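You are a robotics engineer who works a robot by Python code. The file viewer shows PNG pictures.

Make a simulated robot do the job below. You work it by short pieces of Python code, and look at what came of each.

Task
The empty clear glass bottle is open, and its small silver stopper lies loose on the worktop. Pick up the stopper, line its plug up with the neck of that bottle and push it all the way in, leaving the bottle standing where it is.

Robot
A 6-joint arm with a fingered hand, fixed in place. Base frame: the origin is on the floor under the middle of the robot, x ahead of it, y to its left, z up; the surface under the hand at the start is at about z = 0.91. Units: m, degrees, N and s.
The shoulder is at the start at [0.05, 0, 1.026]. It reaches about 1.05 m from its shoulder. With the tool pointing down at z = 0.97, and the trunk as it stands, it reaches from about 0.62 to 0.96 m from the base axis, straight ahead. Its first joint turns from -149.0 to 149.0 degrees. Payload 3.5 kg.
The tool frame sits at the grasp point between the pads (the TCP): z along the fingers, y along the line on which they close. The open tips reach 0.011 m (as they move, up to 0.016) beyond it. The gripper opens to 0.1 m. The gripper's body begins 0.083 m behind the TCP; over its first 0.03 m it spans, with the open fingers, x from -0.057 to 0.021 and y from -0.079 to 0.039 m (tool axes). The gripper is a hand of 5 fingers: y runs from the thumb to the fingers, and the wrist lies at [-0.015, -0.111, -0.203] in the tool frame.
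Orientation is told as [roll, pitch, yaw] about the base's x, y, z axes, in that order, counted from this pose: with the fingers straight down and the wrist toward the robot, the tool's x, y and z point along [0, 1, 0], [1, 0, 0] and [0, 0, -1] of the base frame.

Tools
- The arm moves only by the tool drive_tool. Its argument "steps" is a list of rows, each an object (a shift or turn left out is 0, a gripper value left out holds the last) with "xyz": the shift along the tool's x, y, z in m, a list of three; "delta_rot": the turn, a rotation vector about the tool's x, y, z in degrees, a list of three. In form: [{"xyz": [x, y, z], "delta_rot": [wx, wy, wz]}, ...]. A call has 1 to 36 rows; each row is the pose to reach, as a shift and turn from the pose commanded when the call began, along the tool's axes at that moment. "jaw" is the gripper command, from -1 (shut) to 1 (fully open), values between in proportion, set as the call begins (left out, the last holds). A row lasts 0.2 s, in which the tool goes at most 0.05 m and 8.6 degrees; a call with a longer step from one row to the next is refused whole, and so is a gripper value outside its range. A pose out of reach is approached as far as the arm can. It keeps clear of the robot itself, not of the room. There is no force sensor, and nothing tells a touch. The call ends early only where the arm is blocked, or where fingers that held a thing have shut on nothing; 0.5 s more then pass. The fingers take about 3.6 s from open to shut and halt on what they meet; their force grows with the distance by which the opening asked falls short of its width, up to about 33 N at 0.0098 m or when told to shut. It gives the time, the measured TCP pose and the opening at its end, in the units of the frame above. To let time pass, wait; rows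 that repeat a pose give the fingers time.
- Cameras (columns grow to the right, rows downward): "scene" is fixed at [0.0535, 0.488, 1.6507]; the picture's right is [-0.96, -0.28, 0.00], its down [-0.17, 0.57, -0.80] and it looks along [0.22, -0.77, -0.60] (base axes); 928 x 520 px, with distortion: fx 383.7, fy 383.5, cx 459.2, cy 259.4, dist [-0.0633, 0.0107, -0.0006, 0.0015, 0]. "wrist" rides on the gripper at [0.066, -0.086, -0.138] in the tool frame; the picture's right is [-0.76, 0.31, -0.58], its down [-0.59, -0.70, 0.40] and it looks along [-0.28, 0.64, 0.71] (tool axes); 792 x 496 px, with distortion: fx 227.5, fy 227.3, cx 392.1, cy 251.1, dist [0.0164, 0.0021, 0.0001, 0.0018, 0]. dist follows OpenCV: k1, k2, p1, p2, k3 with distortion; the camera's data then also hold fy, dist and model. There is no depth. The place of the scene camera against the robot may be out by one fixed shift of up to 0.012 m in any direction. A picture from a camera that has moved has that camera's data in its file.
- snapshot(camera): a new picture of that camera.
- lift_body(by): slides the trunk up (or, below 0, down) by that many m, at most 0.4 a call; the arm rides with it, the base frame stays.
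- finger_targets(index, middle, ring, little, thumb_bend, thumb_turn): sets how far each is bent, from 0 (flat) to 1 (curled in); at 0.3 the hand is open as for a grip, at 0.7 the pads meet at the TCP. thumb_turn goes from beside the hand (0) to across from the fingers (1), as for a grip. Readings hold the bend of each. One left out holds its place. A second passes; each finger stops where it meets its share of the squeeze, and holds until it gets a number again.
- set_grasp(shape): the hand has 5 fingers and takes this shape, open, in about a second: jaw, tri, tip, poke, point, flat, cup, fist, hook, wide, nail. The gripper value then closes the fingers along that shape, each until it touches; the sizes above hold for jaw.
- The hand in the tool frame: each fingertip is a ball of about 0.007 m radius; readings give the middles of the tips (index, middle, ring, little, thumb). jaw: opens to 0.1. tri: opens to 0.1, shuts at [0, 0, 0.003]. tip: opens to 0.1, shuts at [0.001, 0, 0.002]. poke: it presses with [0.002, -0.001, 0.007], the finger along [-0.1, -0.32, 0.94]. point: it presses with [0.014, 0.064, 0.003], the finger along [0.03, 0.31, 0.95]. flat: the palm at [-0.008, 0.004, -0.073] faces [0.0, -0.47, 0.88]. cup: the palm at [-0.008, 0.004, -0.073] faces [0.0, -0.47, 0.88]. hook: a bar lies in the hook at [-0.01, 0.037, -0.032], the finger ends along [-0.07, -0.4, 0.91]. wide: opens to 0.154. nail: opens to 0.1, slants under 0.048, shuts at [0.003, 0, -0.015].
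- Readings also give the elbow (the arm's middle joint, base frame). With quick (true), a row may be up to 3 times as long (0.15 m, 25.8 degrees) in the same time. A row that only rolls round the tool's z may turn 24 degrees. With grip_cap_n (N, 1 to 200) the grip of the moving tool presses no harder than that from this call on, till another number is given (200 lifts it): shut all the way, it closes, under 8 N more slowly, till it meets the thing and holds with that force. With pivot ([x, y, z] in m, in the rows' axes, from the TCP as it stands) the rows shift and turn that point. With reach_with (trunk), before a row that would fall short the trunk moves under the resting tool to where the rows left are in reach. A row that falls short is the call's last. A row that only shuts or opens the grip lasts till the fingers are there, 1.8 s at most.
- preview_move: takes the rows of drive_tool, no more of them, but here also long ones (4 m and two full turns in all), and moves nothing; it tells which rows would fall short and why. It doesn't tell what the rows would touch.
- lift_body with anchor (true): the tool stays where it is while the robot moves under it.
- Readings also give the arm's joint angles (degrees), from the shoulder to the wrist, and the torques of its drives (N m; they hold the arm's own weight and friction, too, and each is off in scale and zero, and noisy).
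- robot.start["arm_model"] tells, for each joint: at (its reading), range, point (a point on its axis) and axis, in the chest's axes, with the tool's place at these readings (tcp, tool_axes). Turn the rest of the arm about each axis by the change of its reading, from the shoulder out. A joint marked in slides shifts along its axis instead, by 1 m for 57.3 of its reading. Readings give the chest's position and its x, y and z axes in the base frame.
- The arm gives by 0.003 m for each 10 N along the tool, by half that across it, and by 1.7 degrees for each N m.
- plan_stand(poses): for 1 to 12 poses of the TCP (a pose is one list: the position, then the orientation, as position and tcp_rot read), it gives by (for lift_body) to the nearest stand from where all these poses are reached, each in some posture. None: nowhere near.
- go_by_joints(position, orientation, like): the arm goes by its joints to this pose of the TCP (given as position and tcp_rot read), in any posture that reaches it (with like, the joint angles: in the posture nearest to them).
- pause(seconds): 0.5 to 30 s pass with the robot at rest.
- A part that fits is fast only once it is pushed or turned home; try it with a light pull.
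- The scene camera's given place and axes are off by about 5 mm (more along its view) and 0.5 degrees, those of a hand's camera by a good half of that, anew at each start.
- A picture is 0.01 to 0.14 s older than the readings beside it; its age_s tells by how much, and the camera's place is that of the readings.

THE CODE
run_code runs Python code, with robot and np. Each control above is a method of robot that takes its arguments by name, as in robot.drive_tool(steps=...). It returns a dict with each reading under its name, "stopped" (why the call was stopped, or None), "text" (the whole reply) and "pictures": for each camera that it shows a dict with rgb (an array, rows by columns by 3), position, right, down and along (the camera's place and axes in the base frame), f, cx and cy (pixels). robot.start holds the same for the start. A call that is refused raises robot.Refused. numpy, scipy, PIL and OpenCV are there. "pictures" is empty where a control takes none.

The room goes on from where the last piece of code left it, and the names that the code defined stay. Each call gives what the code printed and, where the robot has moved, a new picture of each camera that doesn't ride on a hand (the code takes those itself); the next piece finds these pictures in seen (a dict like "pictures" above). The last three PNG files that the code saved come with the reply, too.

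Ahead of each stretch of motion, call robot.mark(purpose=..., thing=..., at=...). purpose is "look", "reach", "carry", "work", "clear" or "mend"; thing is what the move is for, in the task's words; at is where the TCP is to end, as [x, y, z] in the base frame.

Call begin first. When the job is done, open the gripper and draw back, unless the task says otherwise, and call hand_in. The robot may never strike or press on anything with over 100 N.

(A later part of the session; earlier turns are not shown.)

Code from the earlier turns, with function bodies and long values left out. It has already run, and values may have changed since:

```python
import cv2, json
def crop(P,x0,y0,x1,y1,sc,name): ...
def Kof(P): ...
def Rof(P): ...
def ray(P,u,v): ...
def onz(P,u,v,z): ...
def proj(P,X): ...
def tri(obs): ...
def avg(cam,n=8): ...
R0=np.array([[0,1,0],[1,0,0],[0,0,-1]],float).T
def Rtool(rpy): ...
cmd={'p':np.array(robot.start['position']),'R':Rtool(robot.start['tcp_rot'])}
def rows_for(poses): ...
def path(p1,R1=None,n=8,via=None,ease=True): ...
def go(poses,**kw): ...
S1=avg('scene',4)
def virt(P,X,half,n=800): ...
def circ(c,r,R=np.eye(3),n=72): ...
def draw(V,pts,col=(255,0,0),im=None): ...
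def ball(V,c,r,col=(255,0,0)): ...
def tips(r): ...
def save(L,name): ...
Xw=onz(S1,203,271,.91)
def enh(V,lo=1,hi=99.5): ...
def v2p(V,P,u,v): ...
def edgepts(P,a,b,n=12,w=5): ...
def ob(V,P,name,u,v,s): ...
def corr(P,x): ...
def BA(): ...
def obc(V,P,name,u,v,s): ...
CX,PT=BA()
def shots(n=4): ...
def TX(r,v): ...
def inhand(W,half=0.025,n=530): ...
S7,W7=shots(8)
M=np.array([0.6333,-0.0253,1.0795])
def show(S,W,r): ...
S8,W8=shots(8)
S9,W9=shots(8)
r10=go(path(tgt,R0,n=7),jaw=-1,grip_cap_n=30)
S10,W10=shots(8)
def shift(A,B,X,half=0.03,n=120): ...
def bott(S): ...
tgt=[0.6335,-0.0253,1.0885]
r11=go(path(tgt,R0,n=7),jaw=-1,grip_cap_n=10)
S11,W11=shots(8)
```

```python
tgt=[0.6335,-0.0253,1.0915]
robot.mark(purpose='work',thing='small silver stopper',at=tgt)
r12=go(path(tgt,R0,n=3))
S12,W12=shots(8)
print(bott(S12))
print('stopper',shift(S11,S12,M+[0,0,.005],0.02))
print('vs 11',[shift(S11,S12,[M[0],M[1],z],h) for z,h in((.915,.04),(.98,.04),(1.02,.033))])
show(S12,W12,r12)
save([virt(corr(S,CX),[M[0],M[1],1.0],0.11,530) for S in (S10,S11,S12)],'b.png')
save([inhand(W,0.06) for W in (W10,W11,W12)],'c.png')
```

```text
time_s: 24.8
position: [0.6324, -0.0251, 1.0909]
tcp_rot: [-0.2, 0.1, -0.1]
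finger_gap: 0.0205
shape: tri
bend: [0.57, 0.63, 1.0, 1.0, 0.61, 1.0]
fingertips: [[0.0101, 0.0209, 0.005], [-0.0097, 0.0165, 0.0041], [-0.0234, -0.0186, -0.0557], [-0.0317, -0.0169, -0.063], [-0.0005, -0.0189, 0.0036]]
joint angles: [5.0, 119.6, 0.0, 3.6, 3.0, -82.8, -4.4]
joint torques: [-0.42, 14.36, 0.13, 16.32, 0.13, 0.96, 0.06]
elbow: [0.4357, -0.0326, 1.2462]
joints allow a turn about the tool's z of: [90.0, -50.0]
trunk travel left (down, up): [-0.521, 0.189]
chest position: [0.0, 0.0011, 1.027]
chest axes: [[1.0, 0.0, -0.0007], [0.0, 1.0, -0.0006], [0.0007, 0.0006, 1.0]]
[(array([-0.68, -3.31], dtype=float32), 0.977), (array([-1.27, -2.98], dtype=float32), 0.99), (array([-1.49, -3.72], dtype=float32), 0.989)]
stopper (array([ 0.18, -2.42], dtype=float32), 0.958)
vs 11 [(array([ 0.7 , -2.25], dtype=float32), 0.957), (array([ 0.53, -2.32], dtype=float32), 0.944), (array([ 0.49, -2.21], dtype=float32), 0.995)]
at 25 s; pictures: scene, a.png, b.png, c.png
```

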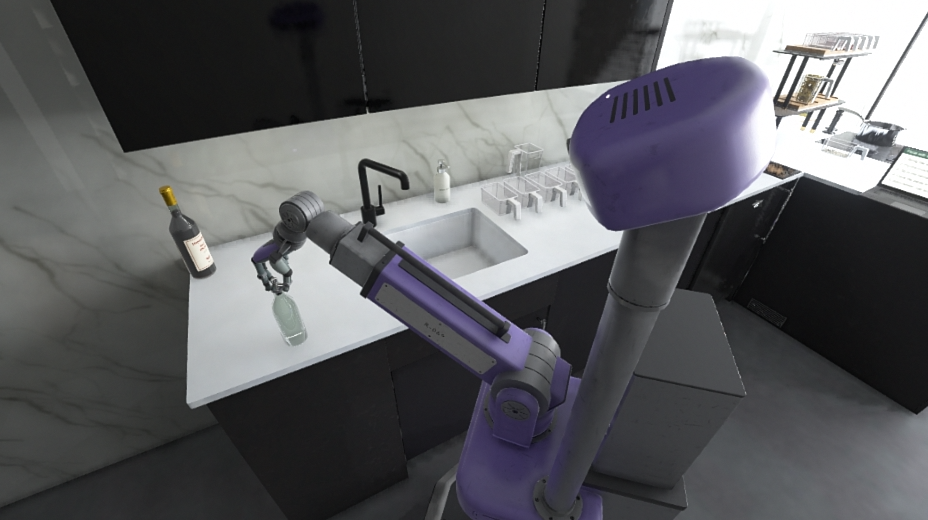

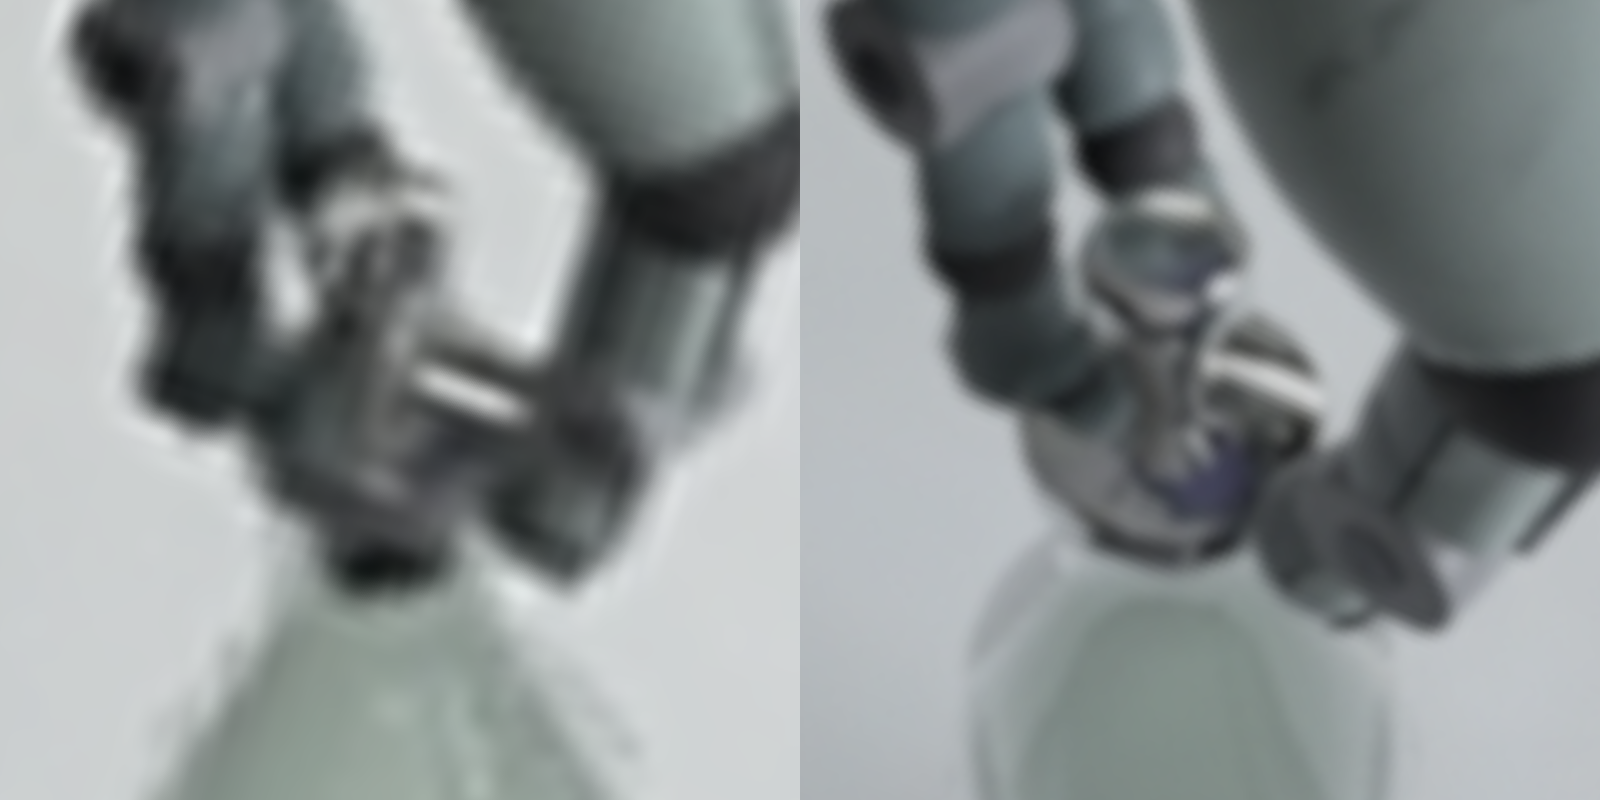

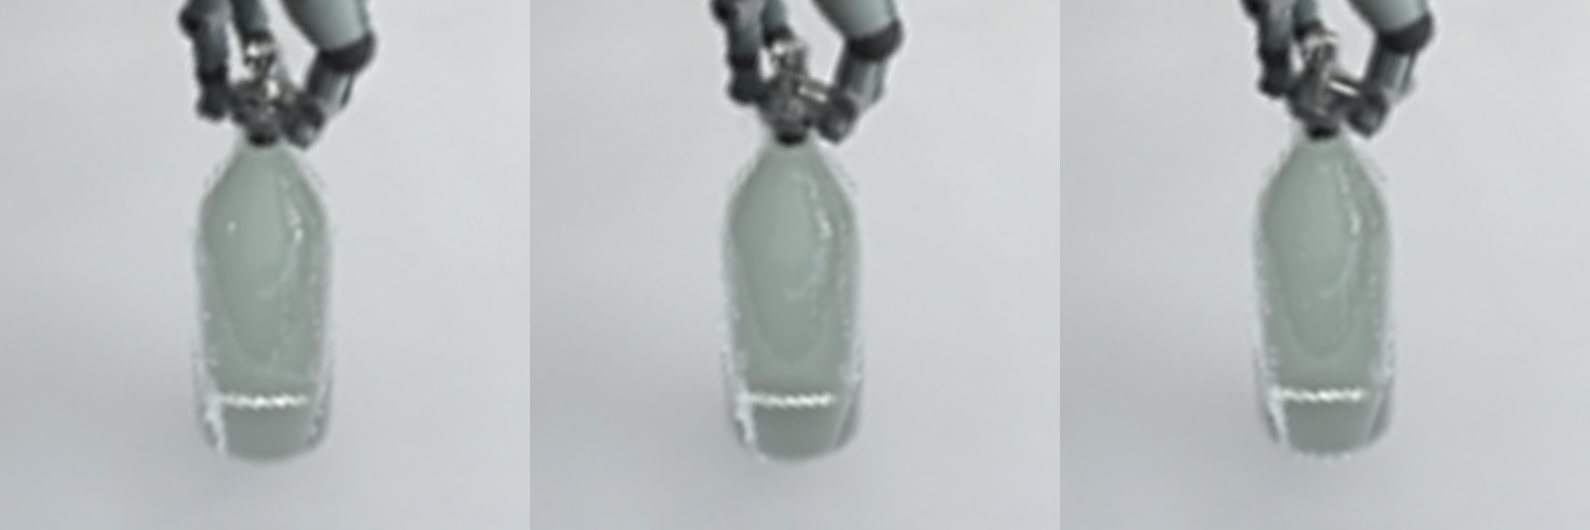

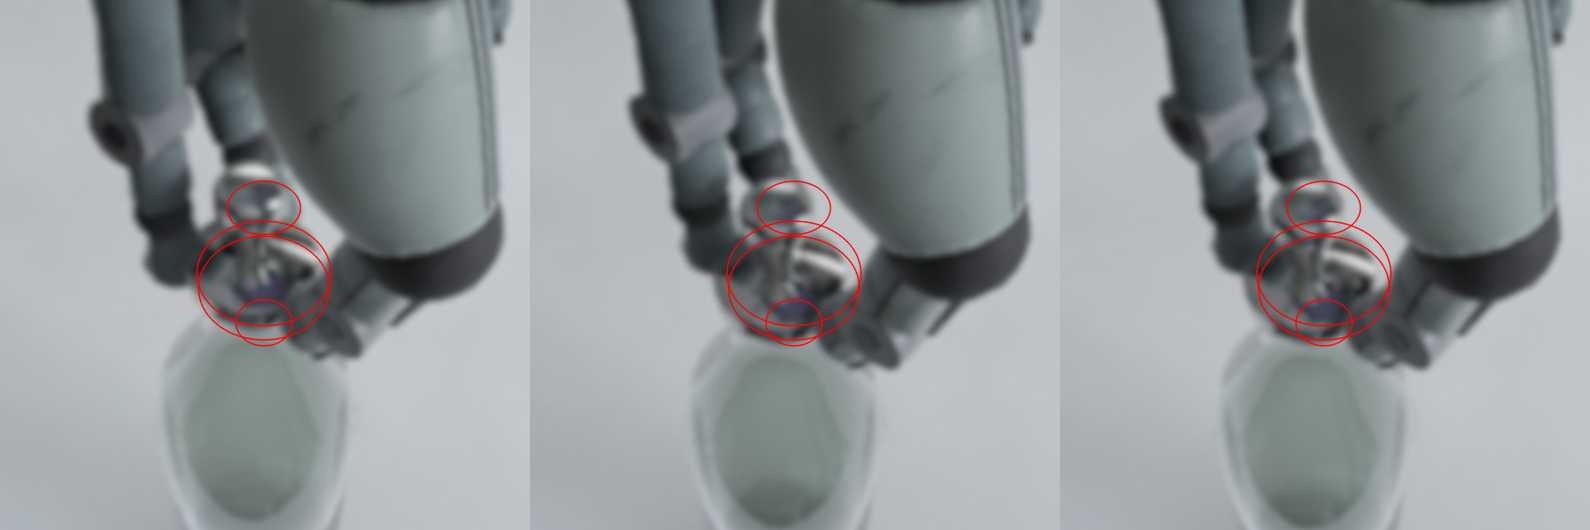

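```python
tgt=[0.6335,-0.0255,1.0850]
robot.mark(purpose='work',thing='small silver stopper',at=tgt)
r13=go(path(tgt,R0,n=4))
S13,W13=shots(6)
print(bott(S13))
```

```text
time_s: 26.1
position: [0.633, -0.0259, 1.0864]
tcp_rot: [-0.2, 0.0, -0.1]
finger_gap: 0.0207
shape: tri
bend: [0.57, 0.63, 1.0, 1.0, 0.61, 1.0]
fingertips: [[0.0109, 0.021, 0.0049], [-0.0092, 0.0162, 0.003], [-0.0234, -0.0186, -0.0557], [-0.0317, -0.0169, -0.063], [0.0006, -0.019, 0.0034]]
joint angles: [5.0, 119.2, 0.0, 3.5, 3.0, -82.2, -4.5]
joint torques: [-0.66, 12.61, 0.08, 13.77, 0.14, 0.48, 0.09]
elbow: [0.4351, -0.0347, 1.2407]
joints allow a turn about the tool's z of: [90.0, -50.0]
trunk travel left (down, up): [-0.521, 0.189]
chest position: [-0.0002, 0.001, 1.027]
chest axes: [[1.0, 0.0, -0.0005], [0.0, 1.0, -0.0005], [0.0005, 0.0005, 1.0]]
[(array([ 0.01, -1.21], dtype=float32), 0.962), (array([-1.22, -1.8 ], dtype=float32), 0.985), (array([-1.57,  0.14], dtype=float32), 0.966)]
at 26 s; pictures: scene
```

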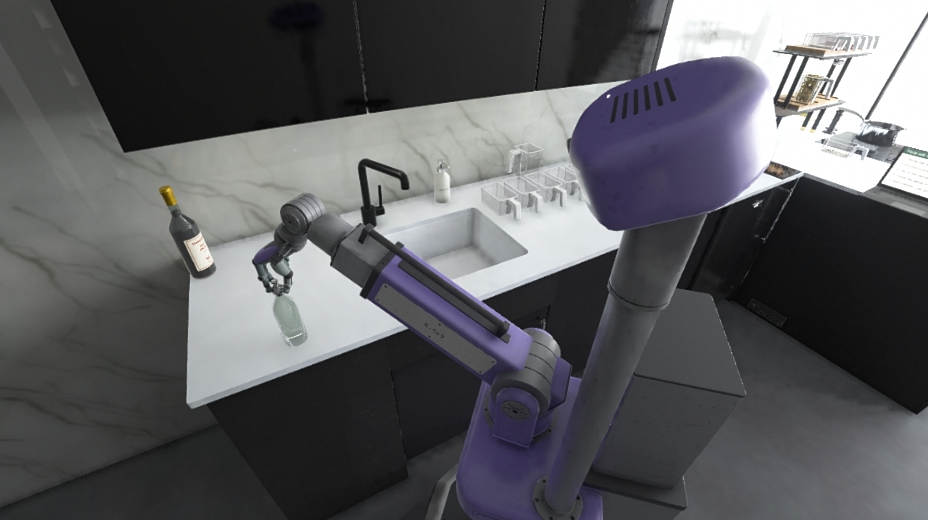

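```python
tgt=[0.6335,-0.0255,1.20]
robot.mark(purpose='clear',thing='small silver stopper',at=tgt)
r=go([(cmd['p'].copy(),R0)],jaw=0.3)
if r['finger_gap']>0.042:
    r14=go(path(tgt,R0,n=8),jaw=1)
S14,W14=shots(8)
print(bott(S14))
save([virt(corr(S,CX),[M[0],M[1],1.01],0.12) for S in (S1,S14)],'a.png')
L=[virt(corr(P,CX),M+[0,0,.005],0.04) for P in (S14,W14)];save(L,'b.png')
```

```text
time_s: 28.0
position: [0.6315, -0.0262, 1.0855]
tcp_rot: [-0.2, 0.1, -0.1]
finger_gap: 0.0643
shape: tri
bend: [0.44, 0.44, 0.94, 0.96, 0.44, 0.99]
fingertips: [[0.0094, 0.0396, 0.004], [-0.0092, 0.0399, 0.004], [-0.0225, -0.017, -0.0403], [-0.0335, -0.0157, -0.048], [-0.0008, -0.0403, 0.0026]]
joint angles: [5.0, 119.1, 0.0, 3.5, 3.0, -82.3, -4.5]
joint torques: [-0.23, 12.98, 0.12, 14.81, 0.06, 0.84, 0.04]
elbow: [0.4351, -0.0347, 1.2407]
joints allow a turn about the tool's z of: [90.0, -50.0]
trunk travel left (down, up): [-0.521, 0.189]
chest position: [-0.0001, 0.0011, 1.027]
chest axes: [[1.0, 0.0, -0.0006], [0.0, 1.0, -0.0006], [0.0006, 0.0006, 1.0]]
time_s: 30.0
position: [0.6324, -0.0245, 1.1991]
tcp_rot: [-0.2, 0.1, -0.1]
finger_gap: 0.0998
shape: tri
bend: [0.3, 0.3, 0.94, 0.96, 0.27, 0.98]
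fingertips: [[0.0091, 0.0554, -0.0008], [-0.0091, 0.0572, 0.0034], [-0.0232, -0.0157, -0.0408], [-0.0335, -0.0157, -0.048], [0.0003, -0.0574, 0.0034]]
joint angles: [5.0, 128.6, 0.0, 7.2, 3.0, -91.8, -3.9]
joint torques: [0.07, 13.1, 0.21, 18.14, 0.09, 0.77, 0.01]
elbow: [0.4424, -0.0345, 1.343]
joints allow a turn about the tool's z of: [80.0, -50.0]
trunk travel left (down, up): [-0.521, 0.189]
chest position: [-0.0001, 0.0011, 1.027]
chest axes: [[1.0, 0.0, -0.0006], [0.0, 1.0, -0.0006], [0.0006, 0.0006, 1.0]]
[(array([ 0.25, -2.53], dtype=float32), 0.936), (array([-0.53, -2.57], dtype=float32), 0.99), (array([-0.51, -2.22], dtype=float32), 0.989)]
at 30 s; pictures: scene, a.png, b.png
```

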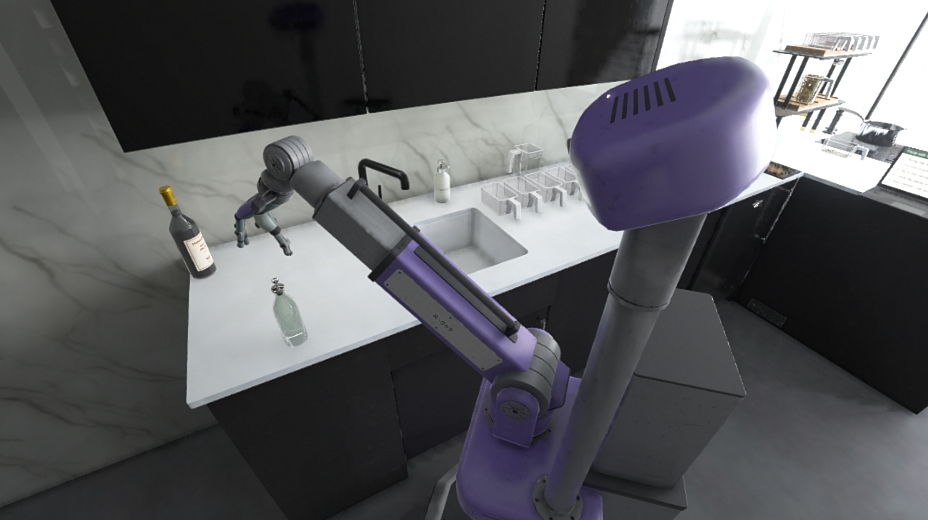

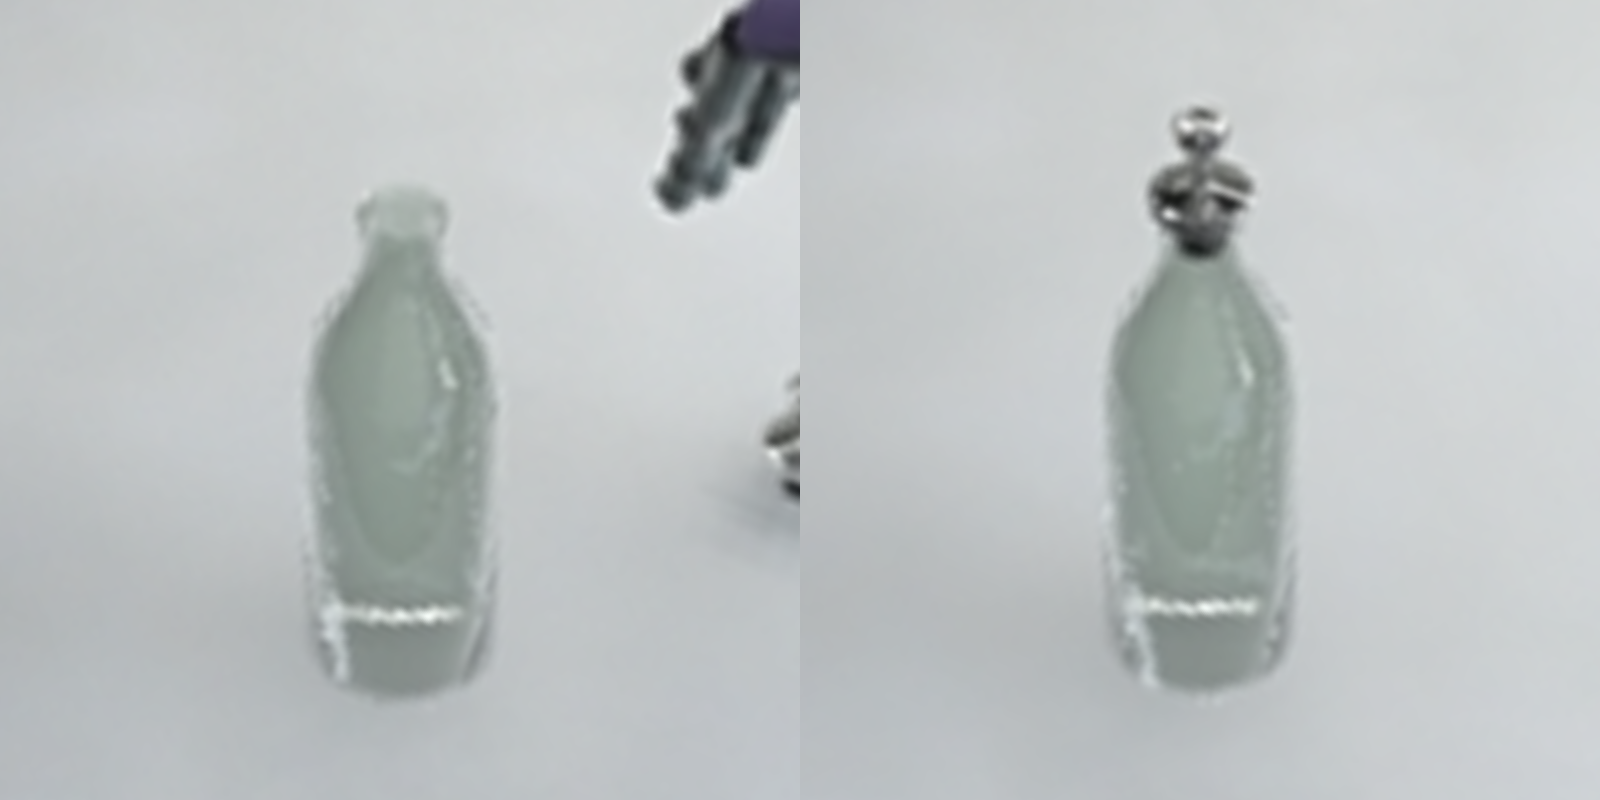

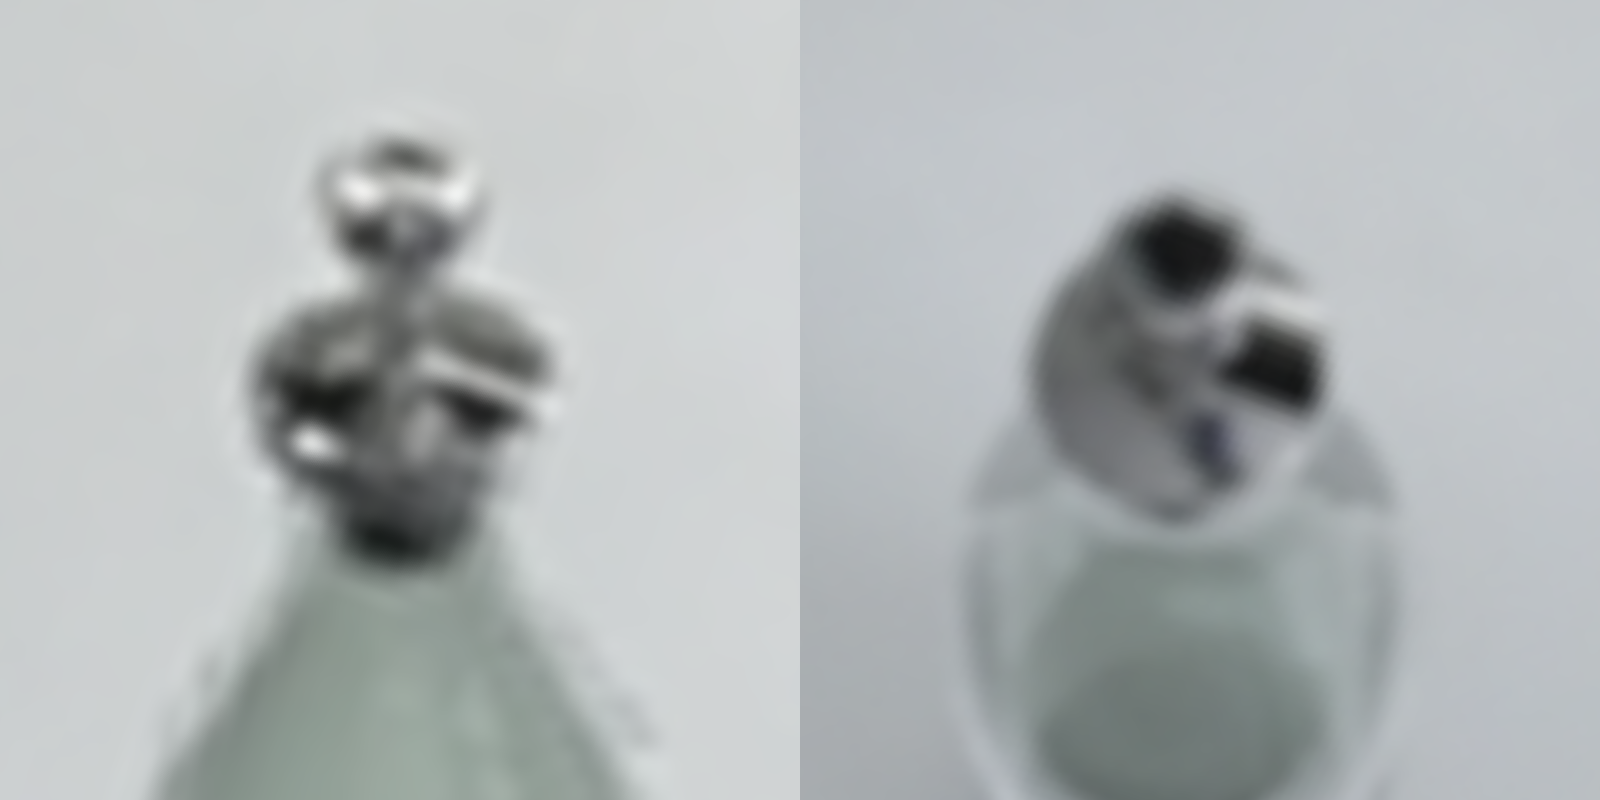

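```python
S15,W15=shots(6)
print(bott(S15),shift(S14,S15,M+[0,0,.01],0.03),shift(W14,W15,M+[0,0,.01],0.03))
print('wine bottle',shift(S1,S15,Xw+[0,0,.1],0.06))
save([virt(corr(P,CX),[M[0],M[1],1.02],0.12) for P in (S15,W15)],'a.png')
```

```text
[(array([ 0.24, -2.53], dtype=float32), 0.928), (array([-0.53, -2.57], dtype=float32), 0.99), (array([-0.51, -2.22], dtype=float32), 0.989)] (array([ 0., -0.], dtype=float32), 1.0) (array([ 0., -0.], dtype=float32), 1.0)
wine bottle (array([-0.02, -0.02], dtype=float32), 1.0)
at 30 s; pictures: a.png
```

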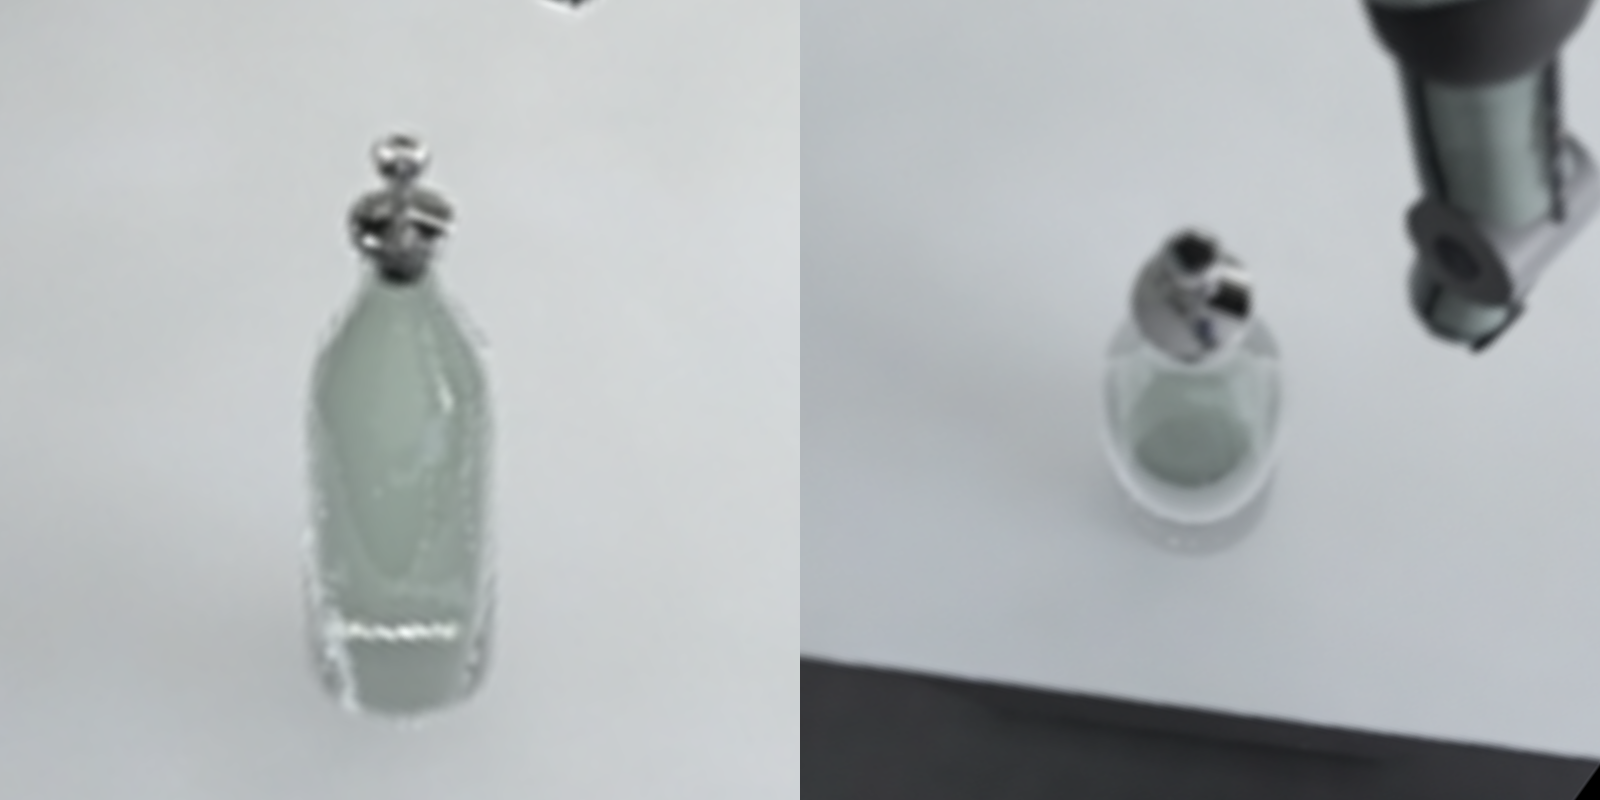

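Request:
hand_in()

```text
Handed in.
```

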